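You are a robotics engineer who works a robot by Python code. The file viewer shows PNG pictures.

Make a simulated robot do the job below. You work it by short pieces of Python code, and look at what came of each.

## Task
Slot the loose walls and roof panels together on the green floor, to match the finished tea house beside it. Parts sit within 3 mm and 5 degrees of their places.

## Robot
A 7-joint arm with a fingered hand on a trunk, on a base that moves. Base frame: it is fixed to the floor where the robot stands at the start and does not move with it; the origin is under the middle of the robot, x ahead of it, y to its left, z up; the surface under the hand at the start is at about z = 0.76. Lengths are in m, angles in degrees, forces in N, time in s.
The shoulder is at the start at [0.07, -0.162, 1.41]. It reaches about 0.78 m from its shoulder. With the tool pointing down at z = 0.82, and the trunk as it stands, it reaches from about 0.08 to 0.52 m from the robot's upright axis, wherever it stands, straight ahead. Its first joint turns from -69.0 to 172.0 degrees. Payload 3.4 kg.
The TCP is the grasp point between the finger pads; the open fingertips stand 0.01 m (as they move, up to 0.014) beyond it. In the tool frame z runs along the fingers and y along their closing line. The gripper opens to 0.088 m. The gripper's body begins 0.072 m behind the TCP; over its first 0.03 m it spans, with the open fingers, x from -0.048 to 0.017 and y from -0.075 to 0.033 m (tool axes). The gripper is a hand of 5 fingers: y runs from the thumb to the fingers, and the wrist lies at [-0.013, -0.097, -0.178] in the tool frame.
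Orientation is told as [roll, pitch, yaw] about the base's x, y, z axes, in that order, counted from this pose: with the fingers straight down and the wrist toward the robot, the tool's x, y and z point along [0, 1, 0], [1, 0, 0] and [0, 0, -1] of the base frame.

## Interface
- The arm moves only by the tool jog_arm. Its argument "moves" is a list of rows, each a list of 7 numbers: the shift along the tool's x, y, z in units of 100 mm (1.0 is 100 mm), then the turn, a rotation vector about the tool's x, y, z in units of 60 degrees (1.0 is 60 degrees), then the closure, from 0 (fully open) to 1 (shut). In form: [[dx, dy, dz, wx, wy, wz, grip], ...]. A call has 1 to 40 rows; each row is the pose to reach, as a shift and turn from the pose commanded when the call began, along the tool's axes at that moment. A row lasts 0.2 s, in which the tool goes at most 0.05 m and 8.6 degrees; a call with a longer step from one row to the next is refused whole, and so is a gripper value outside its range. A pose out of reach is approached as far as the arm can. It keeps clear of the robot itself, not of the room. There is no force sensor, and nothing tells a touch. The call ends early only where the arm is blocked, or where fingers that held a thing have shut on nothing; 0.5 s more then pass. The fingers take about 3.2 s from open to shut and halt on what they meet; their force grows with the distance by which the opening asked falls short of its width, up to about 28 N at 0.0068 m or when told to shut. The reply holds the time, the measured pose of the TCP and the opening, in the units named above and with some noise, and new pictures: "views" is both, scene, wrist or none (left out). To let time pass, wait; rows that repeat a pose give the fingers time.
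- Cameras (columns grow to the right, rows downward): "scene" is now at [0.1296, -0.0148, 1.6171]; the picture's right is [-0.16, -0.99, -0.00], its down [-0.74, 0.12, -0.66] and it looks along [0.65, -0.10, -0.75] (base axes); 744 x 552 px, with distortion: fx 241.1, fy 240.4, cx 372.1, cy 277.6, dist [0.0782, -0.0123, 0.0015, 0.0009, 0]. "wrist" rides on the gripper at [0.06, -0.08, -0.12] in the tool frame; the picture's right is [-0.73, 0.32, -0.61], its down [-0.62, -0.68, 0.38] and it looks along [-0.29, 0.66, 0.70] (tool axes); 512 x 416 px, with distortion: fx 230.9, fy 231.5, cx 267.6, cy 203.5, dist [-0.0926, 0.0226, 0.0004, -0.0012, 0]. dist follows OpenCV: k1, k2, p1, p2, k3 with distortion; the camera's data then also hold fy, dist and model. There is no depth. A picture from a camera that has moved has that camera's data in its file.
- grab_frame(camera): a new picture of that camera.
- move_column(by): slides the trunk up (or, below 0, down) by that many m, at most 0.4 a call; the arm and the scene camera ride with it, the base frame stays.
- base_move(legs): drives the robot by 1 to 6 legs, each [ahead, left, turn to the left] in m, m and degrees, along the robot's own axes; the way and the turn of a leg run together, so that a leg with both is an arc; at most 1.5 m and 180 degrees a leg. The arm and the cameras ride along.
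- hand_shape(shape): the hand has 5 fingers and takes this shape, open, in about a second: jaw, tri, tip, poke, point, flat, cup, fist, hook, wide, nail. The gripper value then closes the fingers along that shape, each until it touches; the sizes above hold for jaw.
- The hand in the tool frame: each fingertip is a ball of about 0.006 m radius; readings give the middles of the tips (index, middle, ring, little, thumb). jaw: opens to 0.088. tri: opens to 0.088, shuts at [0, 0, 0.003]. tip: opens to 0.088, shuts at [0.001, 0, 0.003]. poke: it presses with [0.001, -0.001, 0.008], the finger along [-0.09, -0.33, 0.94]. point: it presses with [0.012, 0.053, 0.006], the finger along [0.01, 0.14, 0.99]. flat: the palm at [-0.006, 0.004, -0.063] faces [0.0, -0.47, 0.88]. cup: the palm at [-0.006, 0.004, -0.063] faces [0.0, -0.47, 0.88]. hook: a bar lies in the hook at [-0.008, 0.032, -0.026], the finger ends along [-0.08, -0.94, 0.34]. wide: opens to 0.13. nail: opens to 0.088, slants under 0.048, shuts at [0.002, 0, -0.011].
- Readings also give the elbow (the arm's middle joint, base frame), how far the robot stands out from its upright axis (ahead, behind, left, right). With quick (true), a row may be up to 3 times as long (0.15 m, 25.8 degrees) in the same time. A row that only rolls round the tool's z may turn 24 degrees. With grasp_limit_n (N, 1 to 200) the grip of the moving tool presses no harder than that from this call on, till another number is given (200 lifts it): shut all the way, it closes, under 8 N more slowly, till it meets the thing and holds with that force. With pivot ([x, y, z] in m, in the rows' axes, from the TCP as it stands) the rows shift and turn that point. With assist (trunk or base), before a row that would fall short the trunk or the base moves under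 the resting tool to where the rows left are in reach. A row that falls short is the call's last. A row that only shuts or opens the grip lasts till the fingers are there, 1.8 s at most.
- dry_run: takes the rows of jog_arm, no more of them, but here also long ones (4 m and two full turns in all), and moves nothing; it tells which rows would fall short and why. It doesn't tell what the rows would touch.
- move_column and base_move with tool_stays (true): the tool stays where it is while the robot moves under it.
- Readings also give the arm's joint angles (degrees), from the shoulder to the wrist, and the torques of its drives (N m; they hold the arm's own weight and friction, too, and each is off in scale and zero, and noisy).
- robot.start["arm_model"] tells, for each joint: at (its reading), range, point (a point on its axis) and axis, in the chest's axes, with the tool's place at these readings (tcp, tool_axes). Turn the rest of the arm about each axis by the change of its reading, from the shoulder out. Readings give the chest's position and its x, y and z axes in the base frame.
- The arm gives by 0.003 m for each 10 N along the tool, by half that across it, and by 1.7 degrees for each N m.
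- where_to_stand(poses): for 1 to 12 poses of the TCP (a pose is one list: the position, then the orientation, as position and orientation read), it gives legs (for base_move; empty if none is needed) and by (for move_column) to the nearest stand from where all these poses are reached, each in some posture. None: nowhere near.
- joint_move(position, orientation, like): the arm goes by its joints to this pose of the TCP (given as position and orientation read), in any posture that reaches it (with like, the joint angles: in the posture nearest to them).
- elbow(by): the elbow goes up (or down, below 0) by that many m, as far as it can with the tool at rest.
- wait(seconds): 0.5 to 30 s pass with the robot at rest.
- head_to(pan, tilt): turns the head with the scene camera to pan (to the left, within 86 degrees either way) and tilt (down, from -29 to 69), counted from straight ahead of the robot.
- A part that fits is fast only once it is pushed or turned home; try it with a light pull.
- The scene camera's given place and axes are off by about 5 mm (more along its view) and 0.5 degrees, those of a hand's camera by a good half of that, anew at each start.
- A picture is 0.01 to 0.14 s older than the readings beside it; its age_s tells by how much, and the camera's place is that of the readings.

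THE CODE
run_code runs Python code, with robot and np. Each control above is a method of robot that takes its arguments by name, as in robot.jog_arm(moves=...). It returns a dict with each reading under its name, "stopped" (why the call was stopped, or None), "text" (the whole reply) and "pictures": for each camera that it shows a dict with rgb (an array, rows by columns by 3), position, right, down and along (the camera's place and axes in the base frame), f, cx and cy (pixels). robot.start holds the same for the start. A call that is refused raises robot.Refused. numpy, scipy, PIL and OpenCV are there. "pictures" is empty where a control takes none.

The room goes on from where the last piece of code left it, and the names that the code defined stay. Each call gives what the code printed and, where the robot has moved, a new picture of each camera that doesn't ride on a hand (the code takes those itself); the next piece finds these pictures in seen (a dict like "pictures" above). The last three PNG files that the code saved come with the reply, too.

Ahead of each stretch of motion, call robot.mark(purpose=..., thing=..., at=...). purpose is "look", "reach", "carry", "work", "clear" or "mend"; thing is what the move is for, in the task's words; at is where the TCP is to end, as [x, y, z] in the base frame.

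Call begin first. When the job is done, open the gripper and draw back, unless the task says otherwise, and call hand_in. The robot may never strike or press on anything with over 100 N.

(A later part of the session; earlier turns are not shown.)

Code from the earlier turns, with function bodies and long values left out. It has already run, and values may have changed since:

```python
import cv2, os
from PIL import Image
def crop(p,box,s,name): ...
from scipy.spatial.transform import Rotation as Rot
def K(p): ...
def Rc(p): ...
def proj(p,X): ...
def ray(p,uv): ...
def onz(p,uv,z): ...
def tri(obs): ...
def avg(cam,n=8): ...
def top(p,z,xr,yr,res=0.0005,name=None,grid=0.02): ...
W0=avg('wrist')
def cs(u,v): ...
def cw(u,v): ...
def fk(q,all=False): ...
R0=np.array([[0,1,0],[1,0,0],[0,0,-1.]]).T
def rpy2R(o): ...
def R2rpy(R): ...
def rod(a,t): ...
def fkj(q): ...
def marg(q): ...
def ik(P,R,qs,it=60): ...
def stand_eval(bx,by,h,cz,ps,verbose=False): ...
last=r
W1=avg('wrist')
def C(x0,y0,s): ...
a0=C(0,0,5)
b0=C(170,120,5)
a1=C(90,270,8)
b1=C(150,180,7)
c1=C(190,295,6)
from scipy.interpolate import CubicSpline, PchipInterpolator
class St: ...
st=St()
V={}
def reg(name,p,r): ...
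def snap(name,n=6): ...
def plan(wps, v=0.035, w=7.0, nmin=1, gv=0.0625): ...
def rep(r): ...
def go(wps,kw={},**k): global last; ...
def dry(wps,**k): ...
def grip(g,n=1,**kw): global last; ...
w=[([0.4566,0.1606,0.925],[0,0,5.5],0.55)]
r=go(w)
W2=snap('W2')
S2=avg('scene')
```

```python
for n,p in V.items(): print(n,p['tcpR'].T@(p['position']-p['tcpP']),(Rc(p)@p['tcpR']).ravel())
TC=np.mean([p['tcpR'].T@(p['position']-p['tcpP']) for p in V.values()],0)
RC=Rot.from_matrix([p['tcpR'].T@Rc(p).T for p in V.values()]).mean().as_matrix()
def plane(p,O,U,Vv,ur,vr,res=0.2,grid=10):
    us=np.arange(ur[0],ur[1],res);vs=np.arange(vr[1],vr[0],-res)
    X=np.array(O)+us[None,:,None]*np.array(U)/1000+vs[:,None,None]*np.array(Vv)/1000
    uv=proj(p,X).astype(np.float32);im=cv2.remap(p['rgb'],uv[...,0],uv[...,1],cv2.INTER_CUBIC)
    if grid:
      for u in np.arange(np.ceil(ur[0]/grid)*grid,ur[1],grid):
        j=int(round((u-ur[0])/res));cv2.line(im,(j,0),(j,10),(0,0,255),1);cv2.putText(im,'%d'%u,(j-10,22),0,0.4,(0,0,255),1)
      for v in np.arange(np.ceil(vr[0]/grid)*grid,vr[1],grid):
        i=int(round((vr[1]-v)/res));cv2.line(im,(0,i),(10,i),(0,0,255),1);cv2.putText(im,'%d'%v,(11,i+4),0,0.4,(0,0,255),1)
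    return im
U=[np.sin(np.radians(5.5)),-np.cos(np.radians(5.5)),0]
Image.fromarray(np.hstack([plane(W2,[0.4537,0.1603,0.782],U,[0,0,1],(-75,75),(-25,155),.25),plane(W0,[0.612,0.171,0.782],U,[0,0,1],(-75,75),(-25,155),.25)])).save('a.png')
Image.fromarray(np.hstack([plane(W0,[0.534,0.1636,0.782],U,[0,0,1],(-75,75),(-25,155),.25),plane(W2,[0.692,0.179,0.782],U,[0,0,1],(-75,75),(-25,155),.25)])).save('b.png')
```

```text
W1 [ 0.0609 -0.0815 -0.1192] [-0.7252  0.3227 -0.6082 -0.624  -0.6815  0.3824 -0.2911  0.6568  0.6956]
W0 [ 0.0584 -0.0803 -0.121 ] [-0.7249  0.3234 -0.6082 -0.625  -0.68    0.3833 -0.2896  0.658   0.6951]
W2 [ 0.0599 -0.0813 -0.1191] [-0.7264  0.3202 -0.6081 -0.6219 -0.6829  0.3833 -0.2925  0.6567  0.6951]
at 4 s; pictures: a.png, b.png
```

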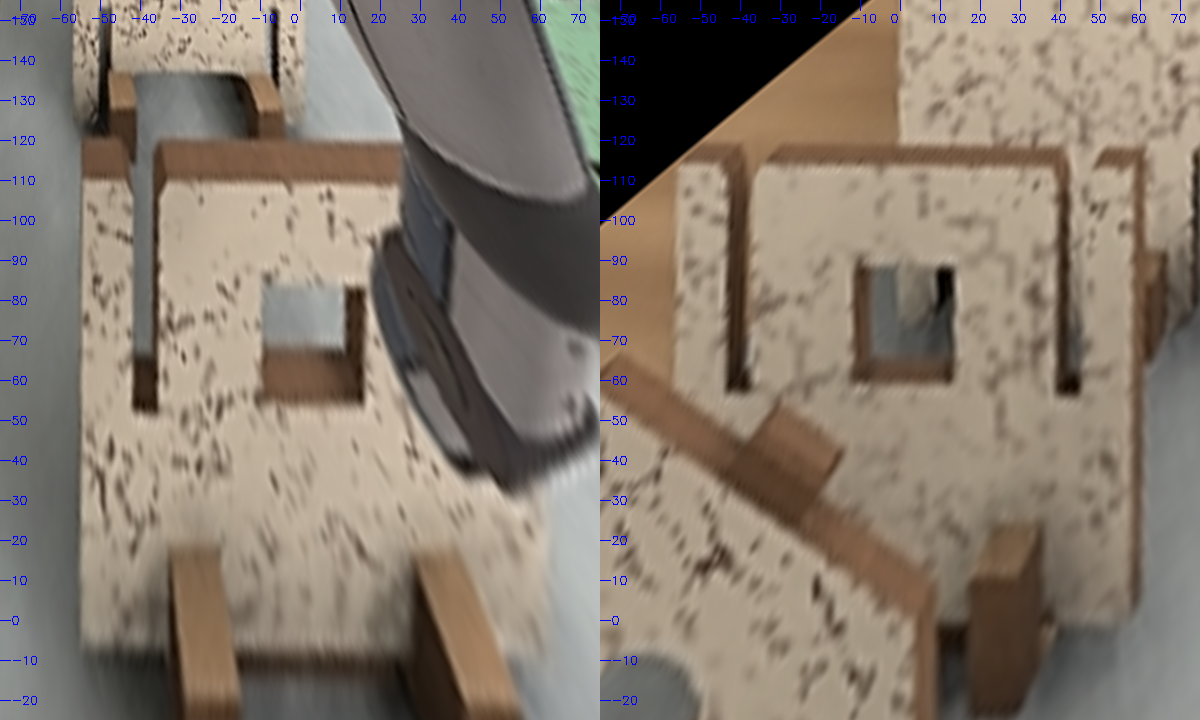

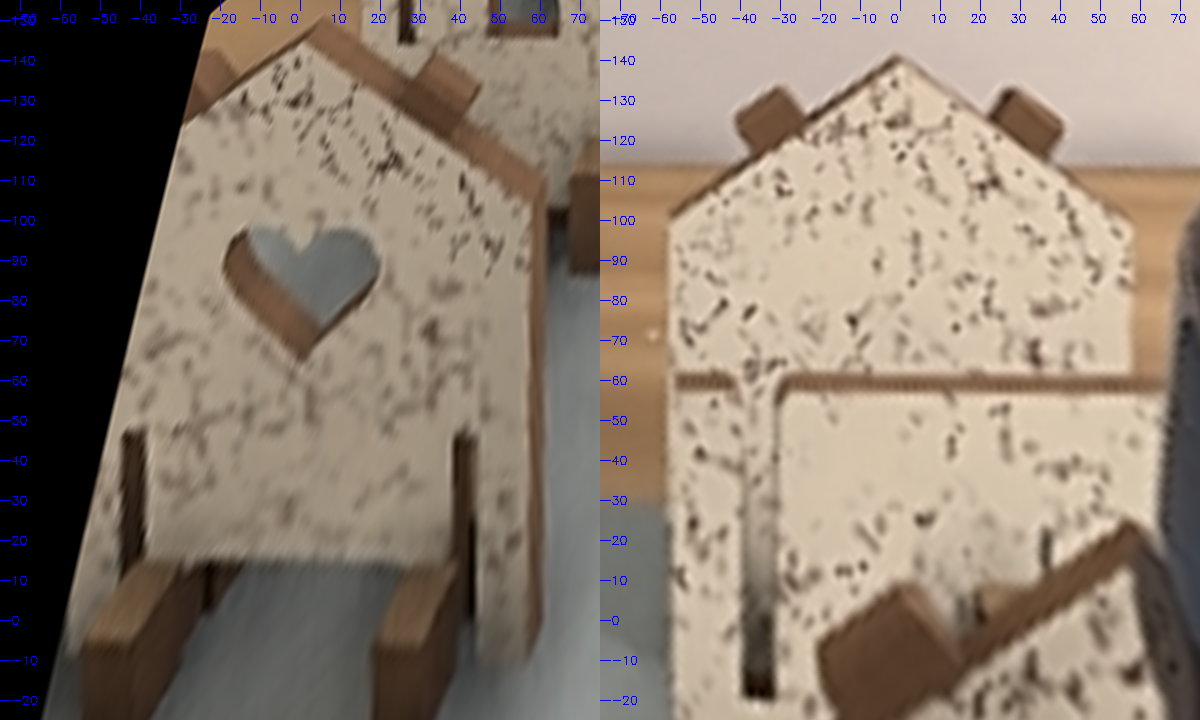

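```python
src=r'''
from scipy.ndimage import map_coordinates, gaussian_filter1d
def mir(h): return h+[(-u,v) for u,v in h[::-1] if abs(u)>1e-9]
def rect(u0,u1,v0,v1): return [(u0,v0),(u0,v1),(u1,v1),(u1,v0)]
def shape(kind,d):
    # loops (mm), thickness ; local axes u, v, w (w=u x v), centred in thickness
    if kind=='side':
        L,H,c,s=d['Ls'],d['Hs'],d['cs'],d['hs'];tw,td=d['tw'],d['td']
        h=[(tw-2,-td),(tw,-td+4),(tw,0),(L,0),(L,H),(c+s+2.3,H),(c+s,H-4.5),(c+s,d['sb']),(c-s,d['sb']),(c-s,H-4.5),(c-s-2.3,H)]
        return [mir(h),rect(-d['ww'],d['ww'],d['w0'],d['w1'])],d['t']
    if kind=='gable':
        W,c,s=d['Wg'],d['cg'],d['hs'];e=np.array([W,d['He']]);pk=np.array([0,d['Hp']]);a=(e-pk)/np.linalg.norm(e-pk);n=np.array([-a[1],a[0]]);m=pk+a*d['gm'];b=d['gb'];hh=d['gh']
        h=[(c-s-2.3,d['ar']),(c-s,d['ar']+4.5),(c-s,d['gt']),(c+s,d['gt']),(c+s,4.5),(c+s+2.3,0),(W,0),tuple(e)]+[tuple(m+a*x+n*y) for x,y in [(b,0),(b,hh-2.5),(b-1.2,hh),(-b+1.2,hh),(-b,hh-2.5),(-b,0)]]+[tuple(pk)]
        return [mir(h)],d['t']
    if kind=='floor':
        a,b,c,s,l=d['Fa'],d['Fb'],d['cf'],d['fs'],d['fl']
        return [mir([(a-5,-b),(a,-b+5),(a,b-5),(a-5,b)]),rect(c-s,c+s,-l,l),rect(-c-s,-c+s,-l,l)],d['Ft']
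    if kind=='roof':
        L,W,c=d['Lr'],d['Wr'],d['cr'];r=L/5;o=[(L,0),(-L,0)]
        for k in range(5):
            for t in np.radians([180,215,250,290,325]): o.append((-L+r*(2*k+1)+r*np.cos(t),-W+r+r*np.sin(t)*1.03))
        o.append((L,-W+r))
        return [o,rect(c-d['rs'],c+d['rs'],-d['rm']-d['rb'],-d['rm']+d['rb']),rect(-c-d['rs'],-c+d['rs'],-d['rm']-d['rb'],-d['rm']+d['rb'])],d['tr']
    if kind=='mat':
        return [rect(-d['Ma'],d['Ma'],-d['Mb'],d['Mb'])[::-1]],0.01
def edges(kind,d):
    loops,t=shape(kind,d);E=[]
    for lp in loops:
        a=np.array(lp);b=np.roll(a,-1,0)
        for w in (t/2,-t/2): E.append(np.stack([np.c_[a,np.full(len(a),w)],np.c_[b,np.full(len(a),w)]],1))
    return np.concatenate(E)/1000
def inpoly(P,lp):
    a=np.array(lp);b=np.roll(a,-1,0);x=P[:,:1];y=P[:,1:2]
    c=((a[:,1]>y)!=(b[:,1]>y))&(x<(b[:,0]-a[:,0])*(y-a[:,1])/(b[:,1]-a[:,1]+1e-12)+a[:,0]);return c.sum(1)%2==1
def solid(P,loops):
    m=inpoly(P,loops[0])
    for l in loops[1:]: m&=~inpoly(P,l)
    return m
def occl(X,cam,o,own=False):
    loops,t=shape(o['kind'],D);x=(X-o['P'])@o['R']*1000;c=(cam-o['P'])@o['R']*1000;out=np.zeros(len(X),bool);dd=c-x;ln=np.linalg.norm(dd,axis=1)
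    for w in np.linspace(-t/2,t/2,5):
        s=(w-x[:,2])/dd[:,2];out|=(s*ln>0.05)&(s<1)&solid(x[:,:2]+s[:,None]*dd[:,:2],loops)
    y=x+dd/ln[:,None]*0.3;out|=(np.abs(y[:,2])<t/2)&solid(y[:,:2],loops)
    return out
def camof(n,dv=None,he=None):
    p=V[n];q=dict(p);dv=p.get('dv',np.zeros(6)) if dv is None else dv
    if n[0]=='S':
        R=Rot.from_rotvec(np.radians(dv[3:])).as_matrix()@Rc(p).T;q['position']=p['position']+dv[:3]/1000
    else:
        he=HE if he is None else he
        P,Rt=tcpof(n,dv);R=Rt@Rot.from_rotvec(np.radians(he[3:])).as_matrix()@RC;q['position']=P+Rt@(TC+he[:3]/1000)
    q['right'],q['down'],q['along']=R.T;return q
def tcpof(n,dv=None):
    p=V[n];dv=p.get('dv',np.zeros(6)) if dv is None else dv
    return p['tcpP']+dv[:3]/1000,Rot.from_rotvec(np.radians(dv[3:])).as_matrix()@p['tcpR']
def handmask(n):
    p=V[n];m=np.zeros(p['rgb'].shape[:2],np.uint8)
    for pl in p.get('mask',[]): cv2.fillPoly(m,[np.array(pl,np.int32)],1)
    if n[0]=='S': return m
    cv2.fillPoly(m,[np.array([(312,168),(335,155),(400,172),(470,208),(512,198),(512,416),(400,416),(400,358),(365,325),(343,286),(295,314),(268,312),(256,290),(275,250),(300,215)])],1)
    c=camof(n);P,R=tcpof(n);tp=proj(c,P+p['tips']@R.T)
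    for t,b,w in zip(tp,[(305,188),(310,200),(320,210),(330,215),(275,292)],[25,24,22,20,32]): cv2.line(m,tuple(np.round(t).astype(int).tolist()),b,1,w)
    return m
def measure(n,on,rng=2.5,chunk=9):
    c=camof(n);o=O[on];E=edges(o['kind'],D);im=c['rgb'].astype(float);hm=handmask(n);H,W=hm.shape;out=[]
    Ew=E@o['R'].T+o['P'];items=[]
    for i,(a,b) in enumerate(Ew):
        if i in o.get('skip',()) or (o['kind']=='mat' and i>3): continue
        ua,ub=proj(c,[a,b]);ln=np.linalg.norm(ua-ub)
        if ln<3.5 or ln>3000: continue
        mg=min(1.5/ln,0.35);k=max(1,int(round(ln/(chunk*(3 if o['kind']=='mat' else 1)))));bs=np.linspace(mg,1-mg,k+1)
        for j in range(k): items.append((i,np.linspace(bs[j],bs[j+1],9)))
    if not items: return out
    X=np.array([Ew[i,0]+s[:,None]*(Ew[i,1]-Ew[i,0]) for i,s in items]);uv=proj(c,X);bad=np.zeros(X.shape[:2],bool)
    cc=(X-c['position']);bad|=(cc@c['along'])/np.linalg.norm(cc,axis=2)<0.4
    for m in SEE[n]:
        if O[m]['kind']!='mat': bad|=occl(X.reshape(-1,3),c['position'],O[m]).reshape(bad.shape)
    vis=~bad
    bad|=(uv[...,0]<4)|(uv[...,0]>W-5)|(uv[...,1]<4)|(uv[...,1]>H-5)
    bad|=hm[np.clip(uv[...,1],0,H-1).astype(int),np.clip(uv[...,0],0,W-1).astype(int)]>0
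    offs=np.arange(-rng-1.5,rng+1.51,0.25);wdir=o['R'][:,2]
    for (i,s),u,bd,x in zip(items,uv,bad,X):
        if bd.any(): continue
        t=u[-1]-u[0];t/=np.linalg.norm(t);nn=np.array([-t[1],t[0]])
        xo=x[4]-2*E[i,0,2]*wdir;sep=abs((proj(c,xo)-u[4])@nn);r=rng
        if o['kind']!='mat' and not occl(xo[None],c['position'],o)[0]:
            if 0.5<sep<2.0: continue
            if sep>=2: r=min(rng,sep*0.55)
        g=u[:,None,:]+offs[None,:,None]*nn
        pr=np.stack([map_coordinates(im[...,ch],[g[...,1],g[...,0]],order=1) for ch in range(3)],-1);pr=np.sort(pr,0)[2:7].mean(0)
        gr=gaussian_filter1d(pr,2.0,axis=0,order=1,mode='nearest')*4;lum=gr.mean(1);gm=np.sqrt(lum**2+4*((gr-lum[:,None])**2).mean(1))
        pk=[k for k in range(1,len(offs)-1) if gm[k]>=gm[k-1] and gm[k]>gm[k+1] and abs(offs[k])<=r and gm[k]>6]
        if not pk: continue
        k=max(pk,key=lambda k:gm[k]*np.exp(-0.5*(offs[k]/r)**2));dk=0.5*(gm[k-1]-gm[k+1])/(gm[k-1]-2*gm[k]+gm[k+1])
        out.append((i,s[4],*(u[4]+nn*(offs[k]+dk*0.25)),*nn,min(1,gm[k]/20)*(0.4 if o['kind']=='mat' else 1)))
    return out
def overlay(n,box=None,s=4,name='o.png',objs=None,hidden=False,pts=None):
    c=camof(n);H,W=c['rgb'].shape[:2];x0,y0,x1,y1=box or (0,0,W,H)
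    im=cv2.resize(np.ascontiguousarray(c['rgb'][y0:y1,x0:x1]),None,fx=s,fy=s,interpolation=cv2.INTER_CUBIC);hm=handmask(n)
    for on in objs or SEE[n]:
        o=O[on] if isinstance(on,str) else on;Ew=edges(o['kind'],D)@o['R'].T+o['P']
        X=np.concatenate([a+np.linspace(0,1,max(2,int(np.linalg.norm(b-a)/0.0015)))[:,None]*(b-a) for a,b in Ew]);bad=np.zeros(len(X),bool)
        if not hidden:
            for oo in [O[m] for m in SEE[n]]+[o]:
                if oo['kind']!='mat': bad|=occl(X,c['position'],oo)
        for u,v in proj(c,X[~bad]):
            if 0<=u<W and 0<=v<H and (hidden or not hm[int(v),int(u)]): cv2.circle(im,(int(round((u-x0+.5)*s-.5)),int(round((v-y0+.5)*s-.5))),1,(0,60,255) if isinstance(on,str) else (255,255,0),-1)
    if pts is not None:
        for u,v in proj(c,pts): cv2.circle(im,(int(round((u-x0+.5)*s-.5)),int(round((v-y0+.5)*s-.5))),4,(255,0,255),1)
    Image.fromarray(im).save(name)
MEAS={};PICK={}
def solve(views,objs,dims=(),he=False,fixviews=False,use=None,sig=0.35):
    idx={};k=0
    for key,m in [(('v',n),6) for n in views if not fixviews]+[(('o',n),6) for n in objs]+[(('d',n),1) for n in dims]+([(('he',0),6)] if he else []): idx[key]=np.arange(k,k+m);k+=m
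    def getd(x): d=dict(D);d.update({n:D[n]+x[idx['d',n][0]] for n in dims});return d
    def geto(x,on):
        o=O[on]
        if ('o',on) not in idx: return o['P'],o['R']
        y=x[idx['o',on]];return o['P']+y[:3]/1000,Rot.from_rotvec(np.radians(y[3:])).as_matrix()@o['R']
    def getv(x,n): return V[n].get('dv',np.zeros(6))+(x[idx['v',n]] if ('v',n) in idx else 0)
    def geth(x): return HE+(x[idx['he',0]] if he else 0)
    blocks=[]
    def cols(*keys): return np.concatenate([idx[q] for q in keys if q in idx]+[np.zeros(0,int)]).astype(int)
    rel={kd:[n for n in dims if not np.allclose(edges(kd,D),edges(kd,{**D,n:D[n]+1}))] for kd in ['side','gable','floor','roof','mat']}
    for n in views:
        for on in SEE[n]:
            if use and on not in use: continue
            M=np.array(MEAS.get((n,on),[]));cl=cols(('v',n),('o',on),('he',0),*[('d',q) for q in rel[O[on]['kind']]])
            if len(M):
                def f(x,n=n,on=on,M=M):
                    E=edges(O[on]['kind'],getd(x))[M[:,0].astype(int)];P,R=geto(x,on);X=(E[:,0]+M[:,1:2]*(E[:,1]-E[:,0]))@R.T+P
                    return ((proj(camof(n,getv(x,n),geth(x)),X)-M[:,2:4])*M[:,4:6]).sum(1)*M[:,6]/sig
                blocks.append((f,cl,True,(n,on)))
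            if (n,on) in PICK:
                def f(x,n=n,on=on):
                    P,R=geto(x,on);X=np.array([a for a,b in PICK[n,on]])/1000@R.T+P
                    return (proj(camof(n,getv(x,n),geth(x)),X)-np.array([b for a,b in PICK[n,on]])).ravel()/1.0
                blocks.append((f,cols(('v',n),('o',on),('he',0)),False,None))
        sg=np.array(V[n].get('sg',[0.6]*3+[0.15]*3))
        blocks.append((lambda x,n=n,sg=sg:getv(x,n)/sg,cols(('v',n)),False,None))
    if he: blocks.append((lambda x:(geth(x)-HE0)/HES,cols(('he',0)),False,None))
    for n in dims: blocks.append((lambda x,n=n:np.array([(getd(x)[n]-D0[n])/3]),cols(('d',n)),False,None))
    for on in objs:
        blocks.append((lambda x,on=on:x[idx['o',on]]/20,cols(('o',on)),False,None))
        if 'prior' in O[on]: blocks.append((lambda x,on=on:O[on]['prior'](*geto(x,on)),cols(('o',on)),False,None))
    x=np.zeros(k)
    for it in range(5):
        A=np.eye(k)*1e-6;b=np.zeros(k);stat={}
        for f,cl,rob,tag in blocks:
            r=f(x)
            if tag: stat[tag]=(len(r),round(float(np.median(np.abs(r))*sig),2))
            if not len(cl): continue
            J=np.stack([(f(x+np.eye(k)[j]*1e-2)-r)/1e-2 for j in cl],1);w=1/(1+(r/(4 if it==0 else 1.5))**2) if rob else np.ones(len(r))
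            A[np.ix_(cl,cl)]+=J.T@(J*w[:,None]);b[cl]-=J.T@(w*r)
        x+=np.linalg.solve(A,b)
    sd=np.sqrt(np.diag(np.linalg.inv(A)))
    new={on:geto(x,on) for on in objs}
    for on in objs: O[on]['P'],O[on]['R']=new[on];O[on]['sd']=sd[idx['o',on]]
    for n in views: V[n]['dv']=getv(x,n)
    D.update(getd(x))
    if he: HE[:]=geth(x);stat['he_sd']=sd[idx['he',0]].round(2)
    return stat
def fit(views,objs,rngs=(4,2.5,1.5),use=None,**k):
    for r in rngs:
        for n in views:
            for on in SEE[n]:
                if not use or on in use: MEAS[n,on]=measure(n,on,r)
        s=solve(views,objs,use=use,**k)
    return s
def Rz(a): return Rot.from_euler('z',a,degrees=True).as_matrix()
RUP=np.array([[0,-1,0],[0,0,1],[-1,0,0.]]).T; RFL=np.array([[0,-1,0],[1,0,0],[0,0,1.]]).T
def show(*ns):
    for n in ns:
        o=O[n];B=RUP if o['kind'] in('side','gable') else RFL
        print(n,(o['P']*1000).round(1),Rot.from_matrix(o['R']@B.T).as_euler('xyz',degrees=True).round(2),'sd',np.round(o.get('sd',0),2))
'''
open('fw.py','w').write(src);exec(src)
D=dict(Ls=58,Hs=115,cs=41.3,hs=3.2,sb=57.5,ww=12.5,w0=60,w1=89,t=6,tw=19,td=10,Wg=58,cg=41.5,He=113,Hp=154,gm=35.5,gb=7.5,gh=10,ar=25,gt=58,Fa=74,Fb=74,cf=41.5,fs=3.2,fl=19.7,Ft=12,Lr=68,Wr=95,cr=41.5,rs=3.5,rm=35,rb=8.5,tr=6,Ma=320,Mb=182);D0=dict(D)
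HE=np.zeros(6);HE0=np.zeros(6);HES=np.array([3,3,3,.3,.3,.3])
lev=lambda P,R:R[:2,2]/np.radians(0.05)
upr=lambda P,R:np.array([R[2,0]/np.radians(0.1),R[2,2]/np.radians(1.0)])
O={'A':dict(kind='side',P=np.array([0.4566,0.158,0.779]),R=Rz(5.5)@RUP,prior=upr),'B':dict(kind='gable',P=np.array([0.537,0.164,0.772]),R=Rz(5.5)@RUP,prior=upr),
'C':dict(kind='side',P=np.array([0.615,0.171,0.779]),R=Rz(5.5)@RUP,prior=upr),'D':dict(kind='gable',P=np.array([0.695,0.179,0.772]),R=Rz(5.5)@RUP,prior=upr),
'F':dict(kind='floor',P=np.array([0.518,-0.052,0.776]),R=Rz(5)@RFL,prior=lev),'R1':dict(kind='roof',P=np.array([0.677,-0.107,0.785]),R=Rz(-84.5)@RFL,prior=lev),'R2':dict(kind='roof',P=np.array([0.776,-0.186,0.771]),R=Rz(5)@RFL,prior=lev),
'M':dict(kind='mat',P=np.array([0.60,-0.04,0.768]),R=Rz(5.3)@RFL,prior=lev)}
for k in 'AC': O[k]['skip']={0,1,19,20,21,22,23,41,42,43}
SEE={n:list(O) for n in V}
a2=C(130,180,7);b2=C(200,85,7);c2=C(245,275,7);c0=C(65,155,7)
PICK.clear()
PICK['W0','A']=[((58,115,3),a0(130,685)),((58,0,3),a0(195,952))]
PICK['W1','A']=[((58,115,3),a1(797,1019)),((58,0,3),a1(530,850)),((-58,115,3),a1(225,143)),((-58,0,3),a1(129,230))]
PICK['W2','A']=[((-58,115,3),a2(335,240)),((-58,0,3),a2(93,510)),((12.5,60,3),a2(632,700)),((-12.5,60,3),a2(488,598))]
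PICK['W0','B']=[((0,154,3),a0(175,153)),((58,113,3),a0(450,515)),((58,0,3),a0(424,778))]
PICK['W1','B']=[((0,154,3),b1(592,735)),((-58,113,3),b1(271,464)),((-58,0,3),b1(84,598))]
PICK['W2','B']=[((-58,113,3),b2(158,515)),((-58,0,3),a2(368,175))]
PICK['W0','C']=[((-58,115,3),a0(234,10)),((58,115,3),a0(676,355)),((58,0,3),a0(603,617))]
PICK['W1','C']=[((-58,115,3),b1(637,250)),((-58,0,3),b1(388,412)),((12.5,60,3),b1(673,615))]
PICK['W2','C']=[((-58,115,3),b2(407,229))]
PICK['W0','D']=[((0,154,3),a0(693,22)),((58,113,3),a0(826,283)),((58,0,3),a0(735,525))]
PICK['W2','D']=[((0,154,3),b2(857,172)),((-58,113,3),b2(517,97)),((58,113,3),b2(888,484))]
PICK['W0','F']=[((-41.5,19.7,6),c0(588,340)),((-41.5,-19.7,6),c0(478,485)),((41.5,19.7,6),c0(910,541)),((41.5,-19.7,6),c0(831,690))]
PICK['W2','F']=[((-41.5,19.7,6),c2(423,207)),((-41.5,-19.7,6),c2(378,391)),((41.5,19.7,6),c2(660,372)),((41.5,-19.7,6),c2(633,555))]
PICK['W1','F']=[((-41.5,19.7,6),c1(308,656))]
PICK['W0','R1']=[((41.5,-35,3),b0(230,347)),((-41.5,-35,3),b0(308,207))]
PICK['W1','R1']=[((41.5,-35,3),c1(678,561)),((-41.5,-35,3),c1(801,327))]
PICK['W0','R2']=[((-41.5,-35,3),b0(445,309))]
PICK['W1','R2']=[((-41.5,-35,3),c1(908,475)),((41.5,-35,3),c1(1024,657))]
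V['W0']['sg']=[2,2,1,.2,.2,.3]
import time;t0=time.time()
VW=['W0','W1','W2']
solve(VW,[k for k in O if k!='M'],he=True);show(*O);print(HE,[V[n]['dv'].round(2) for n in VW])
for n,uv in [('W1',(33,296.5)),('W1',(242,191)),('W2',(59,275)),('W2',(228.7,110.8)),('W0',(293,362.5))]: print(onz(camof(n),uv,0.768))
```

```text
A [459.4 156.3 777.7] [0.02 0.25 5.33] sd [2.14 2.08 3.06 0.1  0.38 0.43]
B [539.3 163.6 769.3] [-0.    0.45  5.03] sd [2.36 2.19 3.1  0.11 0.44 0.71]
C [620.3 171.  776. ] [ 0.01 -0.22  5.19] sd [2.58 2.42 3.21 0.12 0.67 0.86]
D [698.8 178.7 768.8] [0.   0.1  5.63] sd [3.45 2.68 3.31 0.13 0.8  1.74]
F [518.9 -53.3 776.8] [-0.   -0.    5.17] sd [2.59 2.41 3.35 0.05 0.05 0.72]
R1 [ 681.9 -110.2  783. ] [  0.    -0.   -83.91] sd [3.75 3.09 4.17 0.05 0.05 1.41]
R2 [ 779.4 -187.4  771.8] [-0.    0.    5.12] sd [4.76 4.78 5.01 0.05 0.05 2.06]
M [600. -40. 768.] [0.  0.  5.3] sd 0
[-0.6444  1.7883 -0.2394 -0.1202 -0.1033  0.0035] [array([-0.49, -1.03,  0.01, -0.11, -0.02,  0.06]), array([0.01, 0.21, 0.01, 0.02, 0.03, 0.02]), array([ 0.01, -0.11, -0.01,  0.01, -0.02, -0.04])]
[[0.391  0.2526 0.768 ]]
[[0.7444 0.2869 0.768 ]]
[[0.3905 0.2538 0.768 ]]
[[0.745  0.2867 0.768 ]]
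[[ 0.45   -0.3768  0.768 ]]
at 4 s; pictures: none, as the robot has not moved
```

```python
O['M']['P']=np.array([0.5975,-0.045,0.768]);D['Ma']=D0['Ma']=316.5;D['Mb']=D0['Mb']=177.7
PICK.clear();t0=time.time()
DIMS=[k for k in D if k not in('tw','td')]
s=fit(VW,list(O),rngs=(2.5,2,1.5),he=True,dims=DIMS);print(s,time.time()-t0)
show(*O);print(HE,[V[n]['dv'].round(2) for n in VW]);print({k:round(float(v),1) for k,v in D.items()})
overlay('W0',(0,0,320,320),4,'a.png');overlay('W1',(90,180,390,416),4,'b.png');P,R=tcpof('W2');overlay('W2',(130,85,370,416),4,'c.png',pts=P+V['W2']['tips']@R.T)
```

```text
{('W0', 'A'): (27, 0.04), ('W0', 'B'): (58, 0.09), ('W0', 'C'): (65, 0.07), ('W0', 'D'): (21, 0.08), ('W0', 'F'): (68, 0.05), ('W0', 'R1'): (31, 0.14), ('W0', 'R2'): (3, 0.09), ('W0', 'M'): (22, 0.05), ('W1', 'A'): (50, 0.04), ('W1', 'B'): (33, 0.08), ('W1', 'C'): (34, 0.07), ('W1', 'D'): (4, 0.14), ('W1', 'F'): (25, 0.07), ('W1', 'R1'): (30, 0.07), ('W1', 'R2'): (23, 0.07), ('W1', 'M'): (21, 0.04), ('W2', 'A'): (60, 0.08), ('W2', 'B'): (50, 0.1), ('W2', 'C'): (43, 0.15), ('W2', 'D'): (21, 0.18), ('W2', 'F'): (44, 0.06), ('W2', 'M'): (17, 0.01), 'he_sd': array([1.72, 1.7 , 2.77, 0.15, 0.11, 0.25])} 3.350135564804077
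A [459.5 157.3 778.7] [-0.    0.11  5.2 ] sd [1.82 1.81 3.09 0.08 0.17 0.26]
B [538.6 164.8 770.3] [0.04 0.14 5.2 ] sd [1.92 1.91 3.12 0.08 0.19 0.28]
C [617.7 172.1 778.4] [-0.01  0.27  5.28] sd [2.09 2.07 3.13 0.09 0.31 0.3 ]
D [696.8 179.4 770. ] [-0.01  0.26  5.08] sd [2.36 2.28 3.23 0.1  0.4  0.48]
F [518.6 -51.6 777.3] [0.   0.   5.24] sd [2.29 2.29 3.06 0.05 0.05 0.27]
R1 [ 681.1 -108.3  784.6] [  0.    -0.   -84.26] sd [2.75 2.72 3.13 0.05 0.05 0.34]
R2 [ 780.  -186.3  772.3] [0.   0.   4.91] sd [3.4  3.37 3.41 0.05 0.05 0.5 ]
M [596.9 -44.7 768.5] [ 0.   -0.    5.24] sd [2.76 2.57 3.58 0.05 0.05 0.26]
[ 0.2425  1.628  -0.0096 -0.2427 -0.1611 -0.0001] [array([-0.26, -0.02,  0.13, -0.1 ,  0.06,  0.13]), array([-0.08,  0.14, -0.17,  0.05, -0.03,  0.06]), array([ 0.1 , -0.14,  0.13, -0.01, -0.04, -0.1 ])]
{'Ls': 57.6, 'Hs': 114.0, 'cs': 41.7, 'hs': 3.2, 'sb': 56.9, 'ww': 12.9, 'w0': 59.5, 'w1': 89.2, 't': 6.0, 'tw': 19.0, 'td': 10.0, 'Wg': 57.6, 'cg': 41.8, 'He': 113.5, 'Hp': 153.9, 'gm': 35.5, 'gb': 8.1, 'gh': 9.8, 'ar': 24.7, 'gt': 56.9, 'Fa': 74.6, 'Fb': 74.7, 'cf': 41.7, 'fs': 3.0, 'fl': 20.0, 'Ft': 14.0, 'Lr': 69.4, 'Wr': 96.4, 'cr': 41.9, 'rs': 3.1, 'rm': 35.0, 'rb': 8.3, 'tr': 5.7, 'Ma': 317.7, 'Mb': 177.9}
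at 4 s; pictures: a.png, b.png, c.png
```

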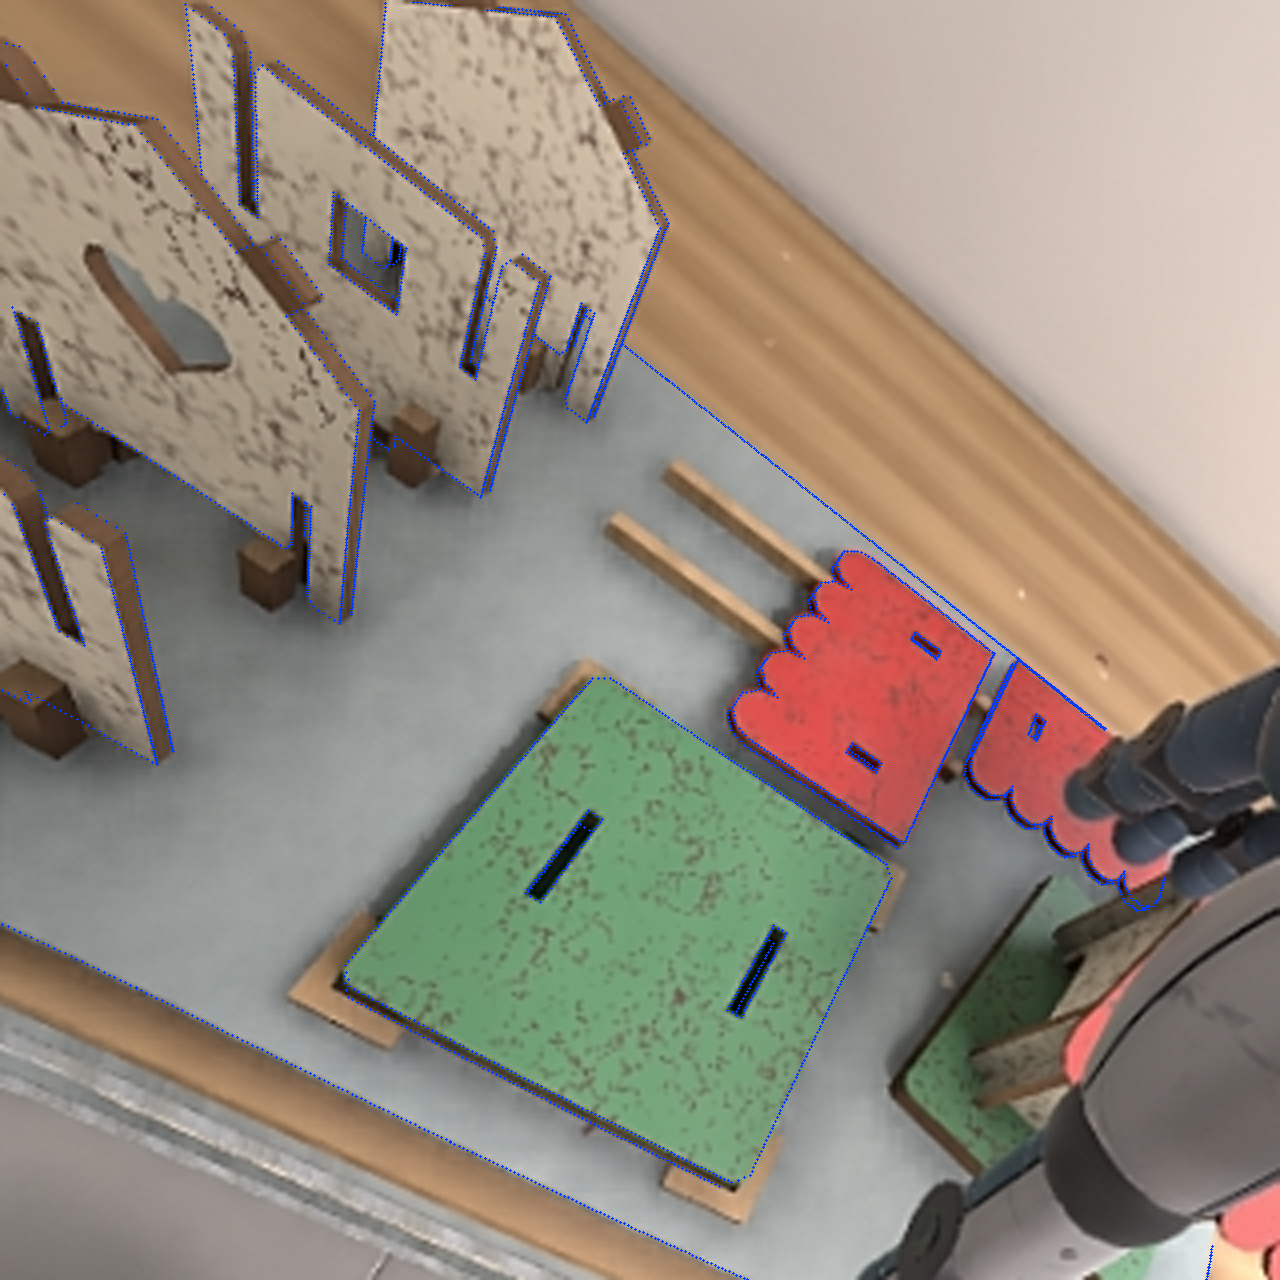

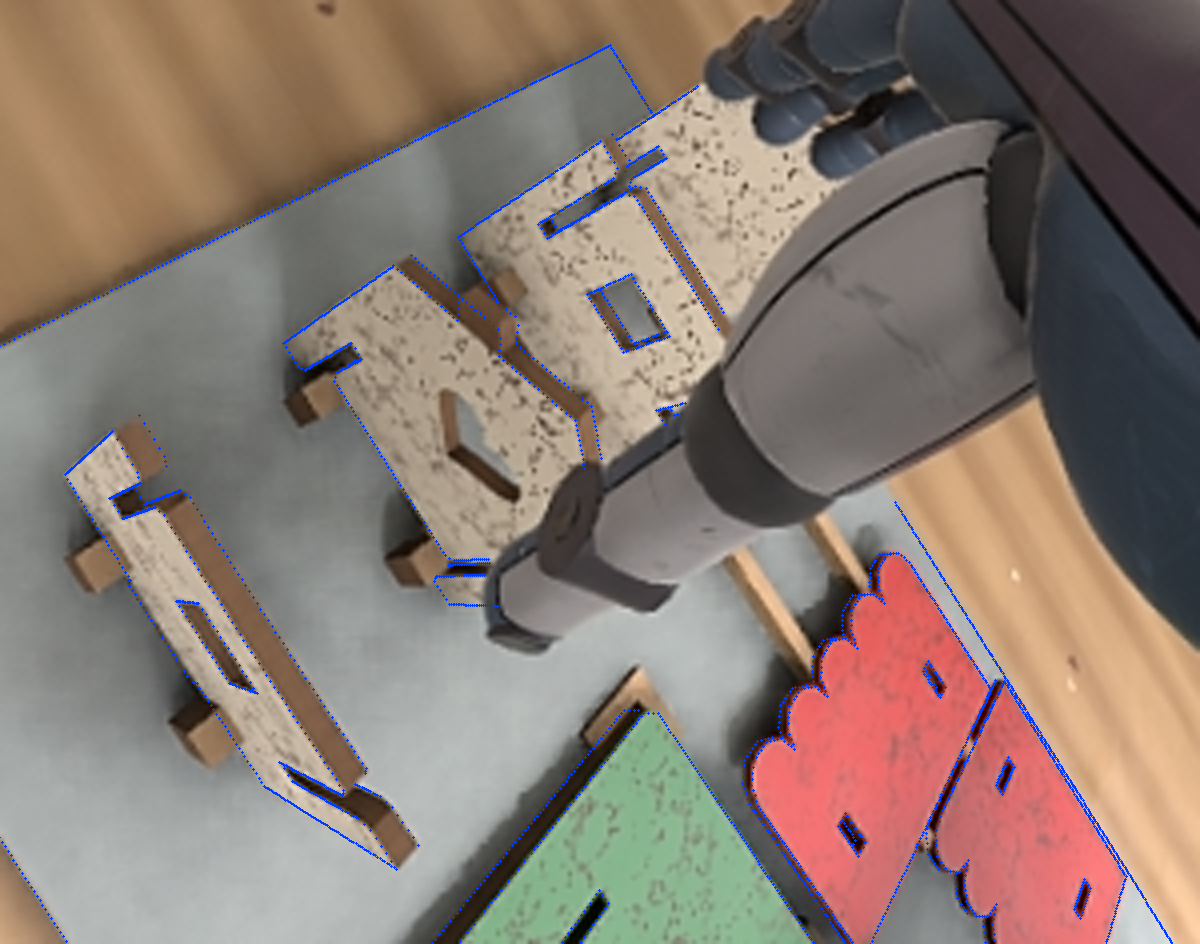

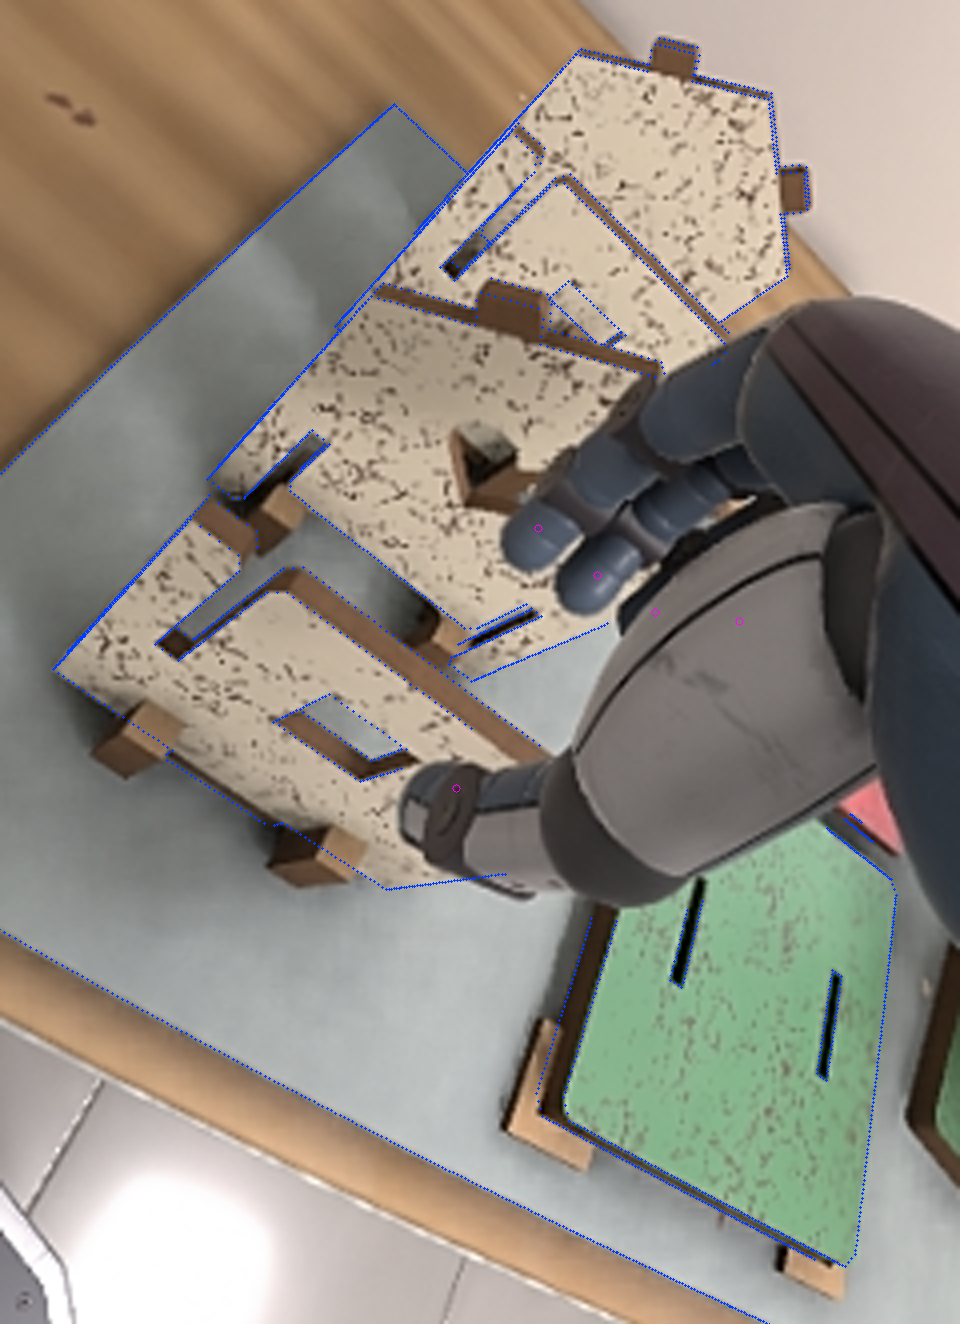

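```python
robot.mark(purpose='reach',thing='first side wall',at=[0.4597,0.1573,0.881])
go([([0.4597,0.1573,0.881],[0,0,5.1],0.75)],v=0.015)
grip(1.0)
snap('W3');SEE['W3']=['A3']+[k for k in SEE['W2'] if k!='A']
import copy
def clone(new,old,P=None,R=None,prior=None):
    o={k:v for k,v in O[old].items() if k!='prior'};O[new]=o
    if P is not None: o['P']=P;o['R']=R
    if prior: o['prior']=prior
def inhand(n,on):
    P,R=tcpof(n);return R.T@(O[on]['P']-P),R.T@O[on]['R']
def showh(n,on):
    p,r=inhand(n,on);B=R0.T@RUP;print('in hand',(p*1000).round(2),Rot.from_matrix(r@B.T).as_rotvec(degrees=True).round(2))
clone('A3','A')
print(fit(['W3'],['A3']));show('A','A3');print(V['W3']['dv']);showh('W3','A3')
overlay('W3',(110,130,370,416),4,'a.png')
```

```text
t 6.0 stopped None pos [0.4588, 0.1597, 0.8803] [0.1, 0.3, 5.2] err mm [-0.9  2.4 -0.7] gap 0.0221 
  q [-7.4, 7.6, -26.7, 96.9, -27.5, -65.4, 59.4] tq [3.16, -0.38, 0.28, 4.58, -0.35, 0.29, 0.04] elbow [0.2214, -0.0812, 1.0996]
t 7.7 stopped None pos [0.4602, 0.1589, 0.8806] [0.2, 0.2, 5.6] err mm [ 0.5  1.6 -0.4] gap 0.0 
  q [-7.2, 7.7, -26.8, 96.8, -27.4, -65.3, 59.0] tq [2.62, -1.32, -0.72, 4.5, 0.22, 0.26, 0.27] elbow [0.2209, -0.0781, 1.1011]
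  tips [[0.005, 0.0039, 0.0026], [-0.0054, 0.0042, 0.0031], [-0.0241, 0.0042, 0.0011], [-0.0355, 0.0039, -0.0103], [-0.0001, -0.0079, 0.0028]]
{('W3', 'A3'): (51, 0.16), ('W3', 'B'): (38, 0.1), ('W3', 'C'): (46, 0.15), ('W3', 'D'): (33, 0.26), ('W3', 'F'): (50, 0.06), ('W3', 'M'): (18, 0.05)}
A [459.5 157.3 778.7] [-0.    0.11  5.2 ] sd [1.82 1.81 3.09 0.08 0.17 0.26]
A3 [456.4 157.3 783.5] [ 0.31 -0.15  2.99] sd [0.3  0.16 0.72 0.12 0.19 0.21]
[ 0.97   -1.2001  1.0186 -0.0972  0.0593  0.0515]
in hand [-0.06 -4.35 98.18] [-0.43  0.21  2.66]
at 8 s; pictures: scene, a.png
```

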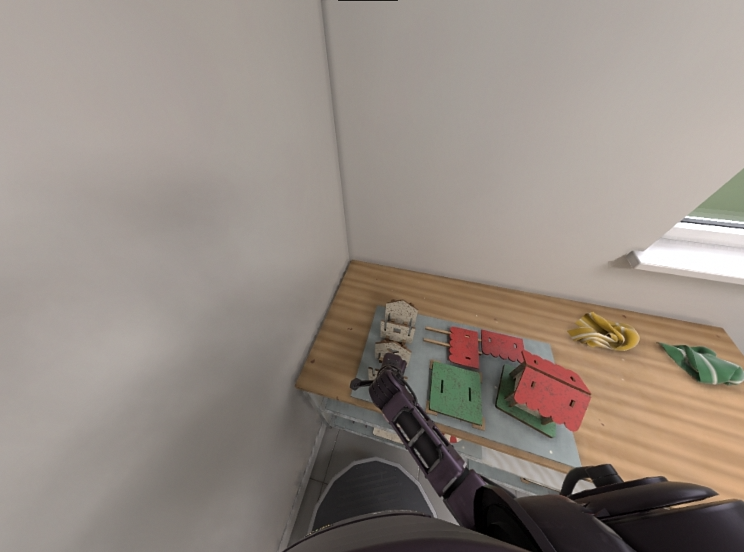

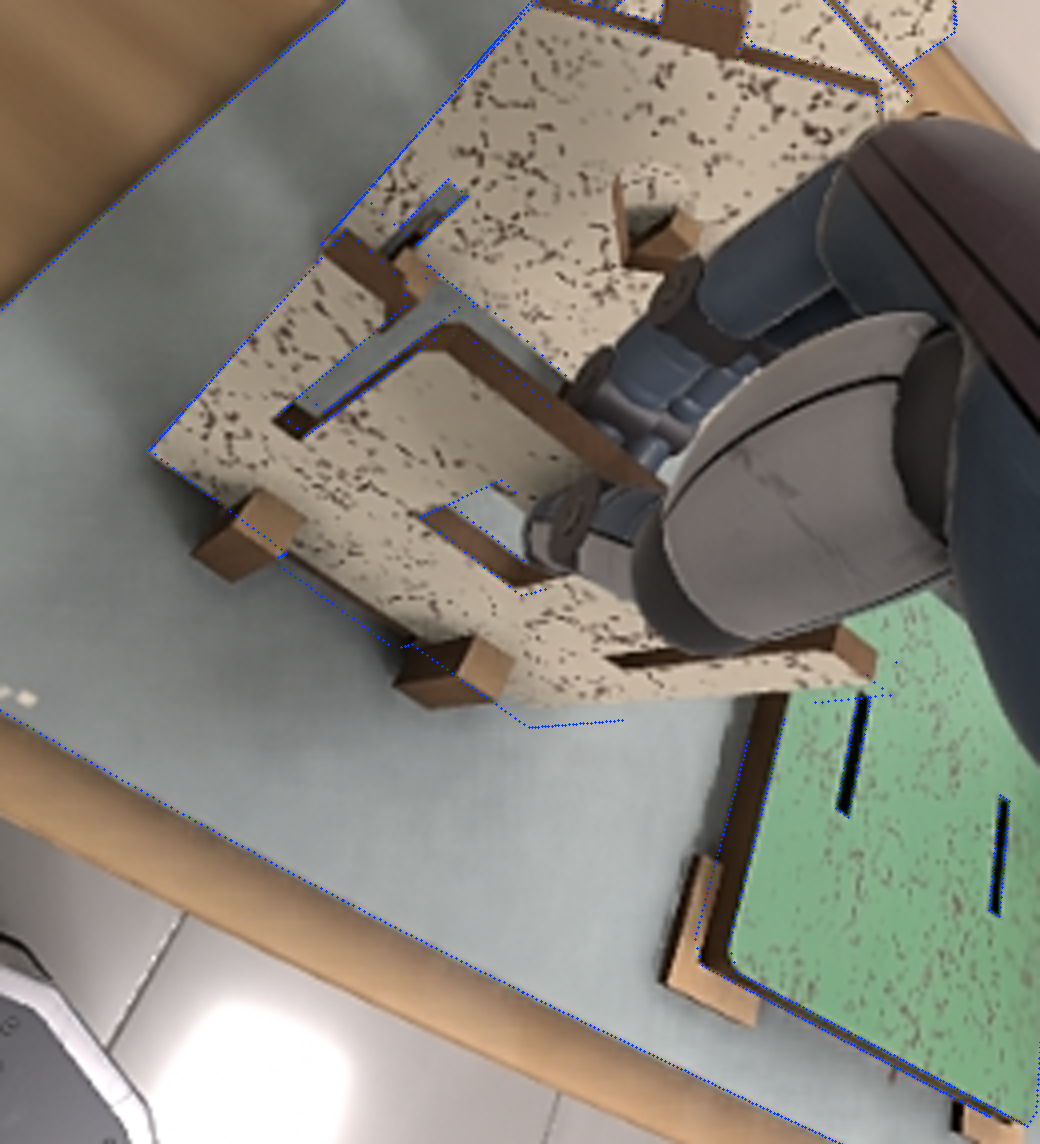

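```python
a3=C(110,130,4)
PICK['W3','A3']=[((-57.6,114,3),a3(325,258)),((-57.6,0,3),a3(150,452)),((57.6,114,3),a3(872,682)),((57.6,0,3),a3(525,706)),((-12.9,59.5,3),a3(422,517)),((12.9,59.5,3),a3(520,587)),((-44.9,57,3),a3(272,420))]
MEAS['W3','A3']=[]
solve(['W3'],['A3']);show('A3');PICK.clear()
print(fit(['W3'],['A3'],rngs=(2,1.5)));show('A','A3');print(V['W3']['dv']);showh('W3','A3')
P,R=tcpof('W3');tw=P+V['W3']['tips']@R.T
print('tips in wall frame',((tw-O['A3']['P'])@O['A3']['R']*1000).round(1))
overlay('W3',(140,170,340,320),6,'a.png',pts=tw)
print(last['text'])
```

```text
A3 [460.4 157.4 778.9] [ 0.41 -1.92  5.59] sd [0.67 0.64 1.   0.4  0.42 0.43]
{('W3', 'A3'): (55, 0.08), ('W3', 'B'): (43, 0.1), ('W3', 'C'): (46, 0.14), ('W3', 'D'): (33, 0.25), ('W3', 'F'): (51, 0.07), ('W3', 'M'): (18, 0.06)}
A [459.5 157.3 778.7] [-0.    0.11  5.2 ] sd [1.82 1.81 3.09 0.08 0.17 0.26]
A3 [459.9 157.4 778.5] [ 0.07 -1.74  5.28] sd [0.25 0.15 0.64 0.1  0.15 0.16]
[ 0.9539 -1.2223  1.0378 -0.093   0.067   0.0575]
in hand [ -0.34  -0.73 103.1 ] [-2.02 -0.05  0.37]
tips in wall frame [[ -5.3 100.3  -8.1]
 [  5.1  99.8  -8.5]
 [ 23.8 101.7  -8.7]
 [ 35.2 113.1  -8.9]
 [ -0.1 100.5   3.6]]
time: 7.7
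position: [0.4602, 0.1589, 0.8806]
orientation: [0.2, 0.2, 5.6]
finger_gap: 0.0
shape: jaw
fingertips: [[0.005, 0.0039, 0.0026], [-0.0054, 0.0042, 0.0031], [-0.0241, 0.0042, 0.0011], [-0.0355, 0.0039, -0.0103], [-0.0001, -0.0079, 0.0028]]
joint angles: [-7.2, 7.7, -26.8, 96.8, -27.4, -65.3, 59.0]
joint torques: [2.62, -1.32, -0.72, 4.5, 0.22, 0.26, 0.27]
elbow: [0.2209, -0.0781, 1.1011]
joints allow a turn about the tool's z of: [30.0, -90.0]
trunk travel left (down, up): [-0.897, 0.043]
robot x, y, heading: [0.078, 0.0545, 29.6]
stands out: [0.417, 0.261, 0.261, 0.261]
chest position: [0.0806, 0.057, 1.4098]
chest axes: [[0.8705, 0.4921, -0.0003], [-0.4921, 0.8705, 0.0015], [0.0011, -0.0012, 1.0]]
head pan, tilt: [-9.2, 49.0]
at 8 s; pictures: a.png
```

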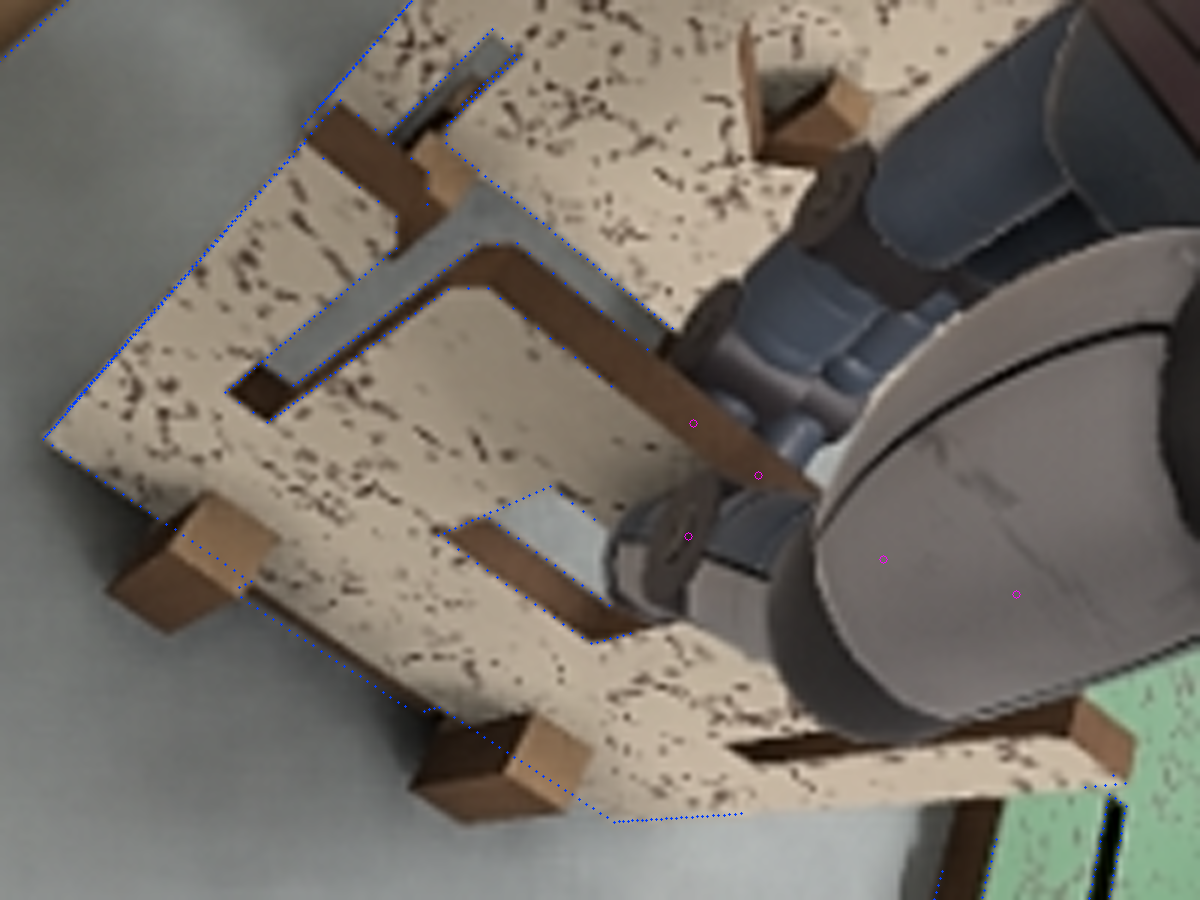

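```python
w=[([0.4597,0.1573,0.900],[0,0,5.1],1,0.012),([0.4597,0.1573,0.918],[0,0,5.1],1,0.018),([0.475,0.09,0.935],[0,0,40],1),([0.5148,-0.0095,0.908],[0,0,95.2],1)]
dry(w)
```

```text
20 every row is in reach
fingertips at the last pose, as now bent (base frame): [[0.509, -0.004, 0.904], [0.519, -0.003, 0.904], [0.538, -0.001, 0.906], [0.55, 0.0, 0.917], [0.515, -0.016, 0.905]]
at 8 s; pictures: scene
```

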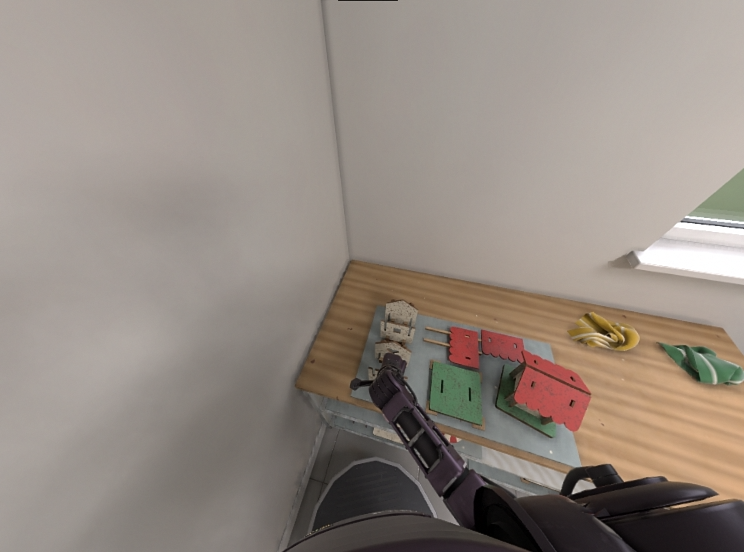

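```python
robot.mark(purpose='carry',thing='first side wall',at=[0.5148,-0.0095,0.888])
hA=inhand('W3','A3')
go([([0.4597,0.1573,0.920],[0,0,5.1],1)],v=0.013)
def held(name,on,src_,h,others,rngs=(4,2.5,1.5),box=(110,130,370,350),s=4):
    snap(name);SEE[name]=[on]+others;P,R=tcpof(name);clone(on,src_,P+R@h[0],R@h[1])
    fit([name],[],rngs=(4,2),use=others);P,R=tcpof(name);clone(on,src_,P+R@h[0],R@h[1])
    print(fit([name],[on],rngs=rngs));show(on);print('dv',V[name]['dv'].round(2),'true-cmd',((tcpof(name)[0]-st.P)*1000).round(2),Rot.from_matrix(tcpof(name)[1]@st.R.T).as_rotvec(degrees=True).round(2));showh(name,on);overlay(name,box,s,'a.png')
held('W4','A4','A3',hA,['B','C','D','F','M'])
print(last['fingertips'])
```

```text
t 9.0 stopped None pos [0.4582, 0.1598, 0.9206] [0.2, 0.2, 5.3] err mm [-1.5  2.5  0.6] gap 0.0 
  q [-7.8, 7.6, -26.2, 105.9, -26.0, -72.8, 54.8] tq [2.99, -1.06, 0.14, 4.45, -0.49, 0.45, 0.11] elbow [0.2198, -0.0795, 1.1002]
{('W4', 'A4'): (25, 0.17), ('W4', 'B'): (27, 0.13), ('W4', 'C'): (44, 0.1), ('W4', 'D'): (21, 0.29), ('W4', 'F'): (35, 0.06), ('W4', 'M'): (17, 0.02)}
A4 [460.1 154.7 806.4] [-1.66  1.64  2.76] sd [0.37 0.22 1.14 0.16 0.3  0.35]
dv [ 1.34 -0.74 -0.08 -0.   -0.03 -0.05] true-cmd [-0.16  1.76  0.52] [0.18 0.19 0.15]
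in hand [ -4.73   0.48 114.09] [ 1.5  -1.81  2.47]
[[0.0055, 0.0076, 0.0042], [-0.0091, 0.0038, 0.0023], [-0.0232, -0.0001, -0.0011], [-0.036, 0.0012, -0.0118], [0.0041, -0.0053, 0.0011]]
at 9 s; pictures: scene, a.png
```

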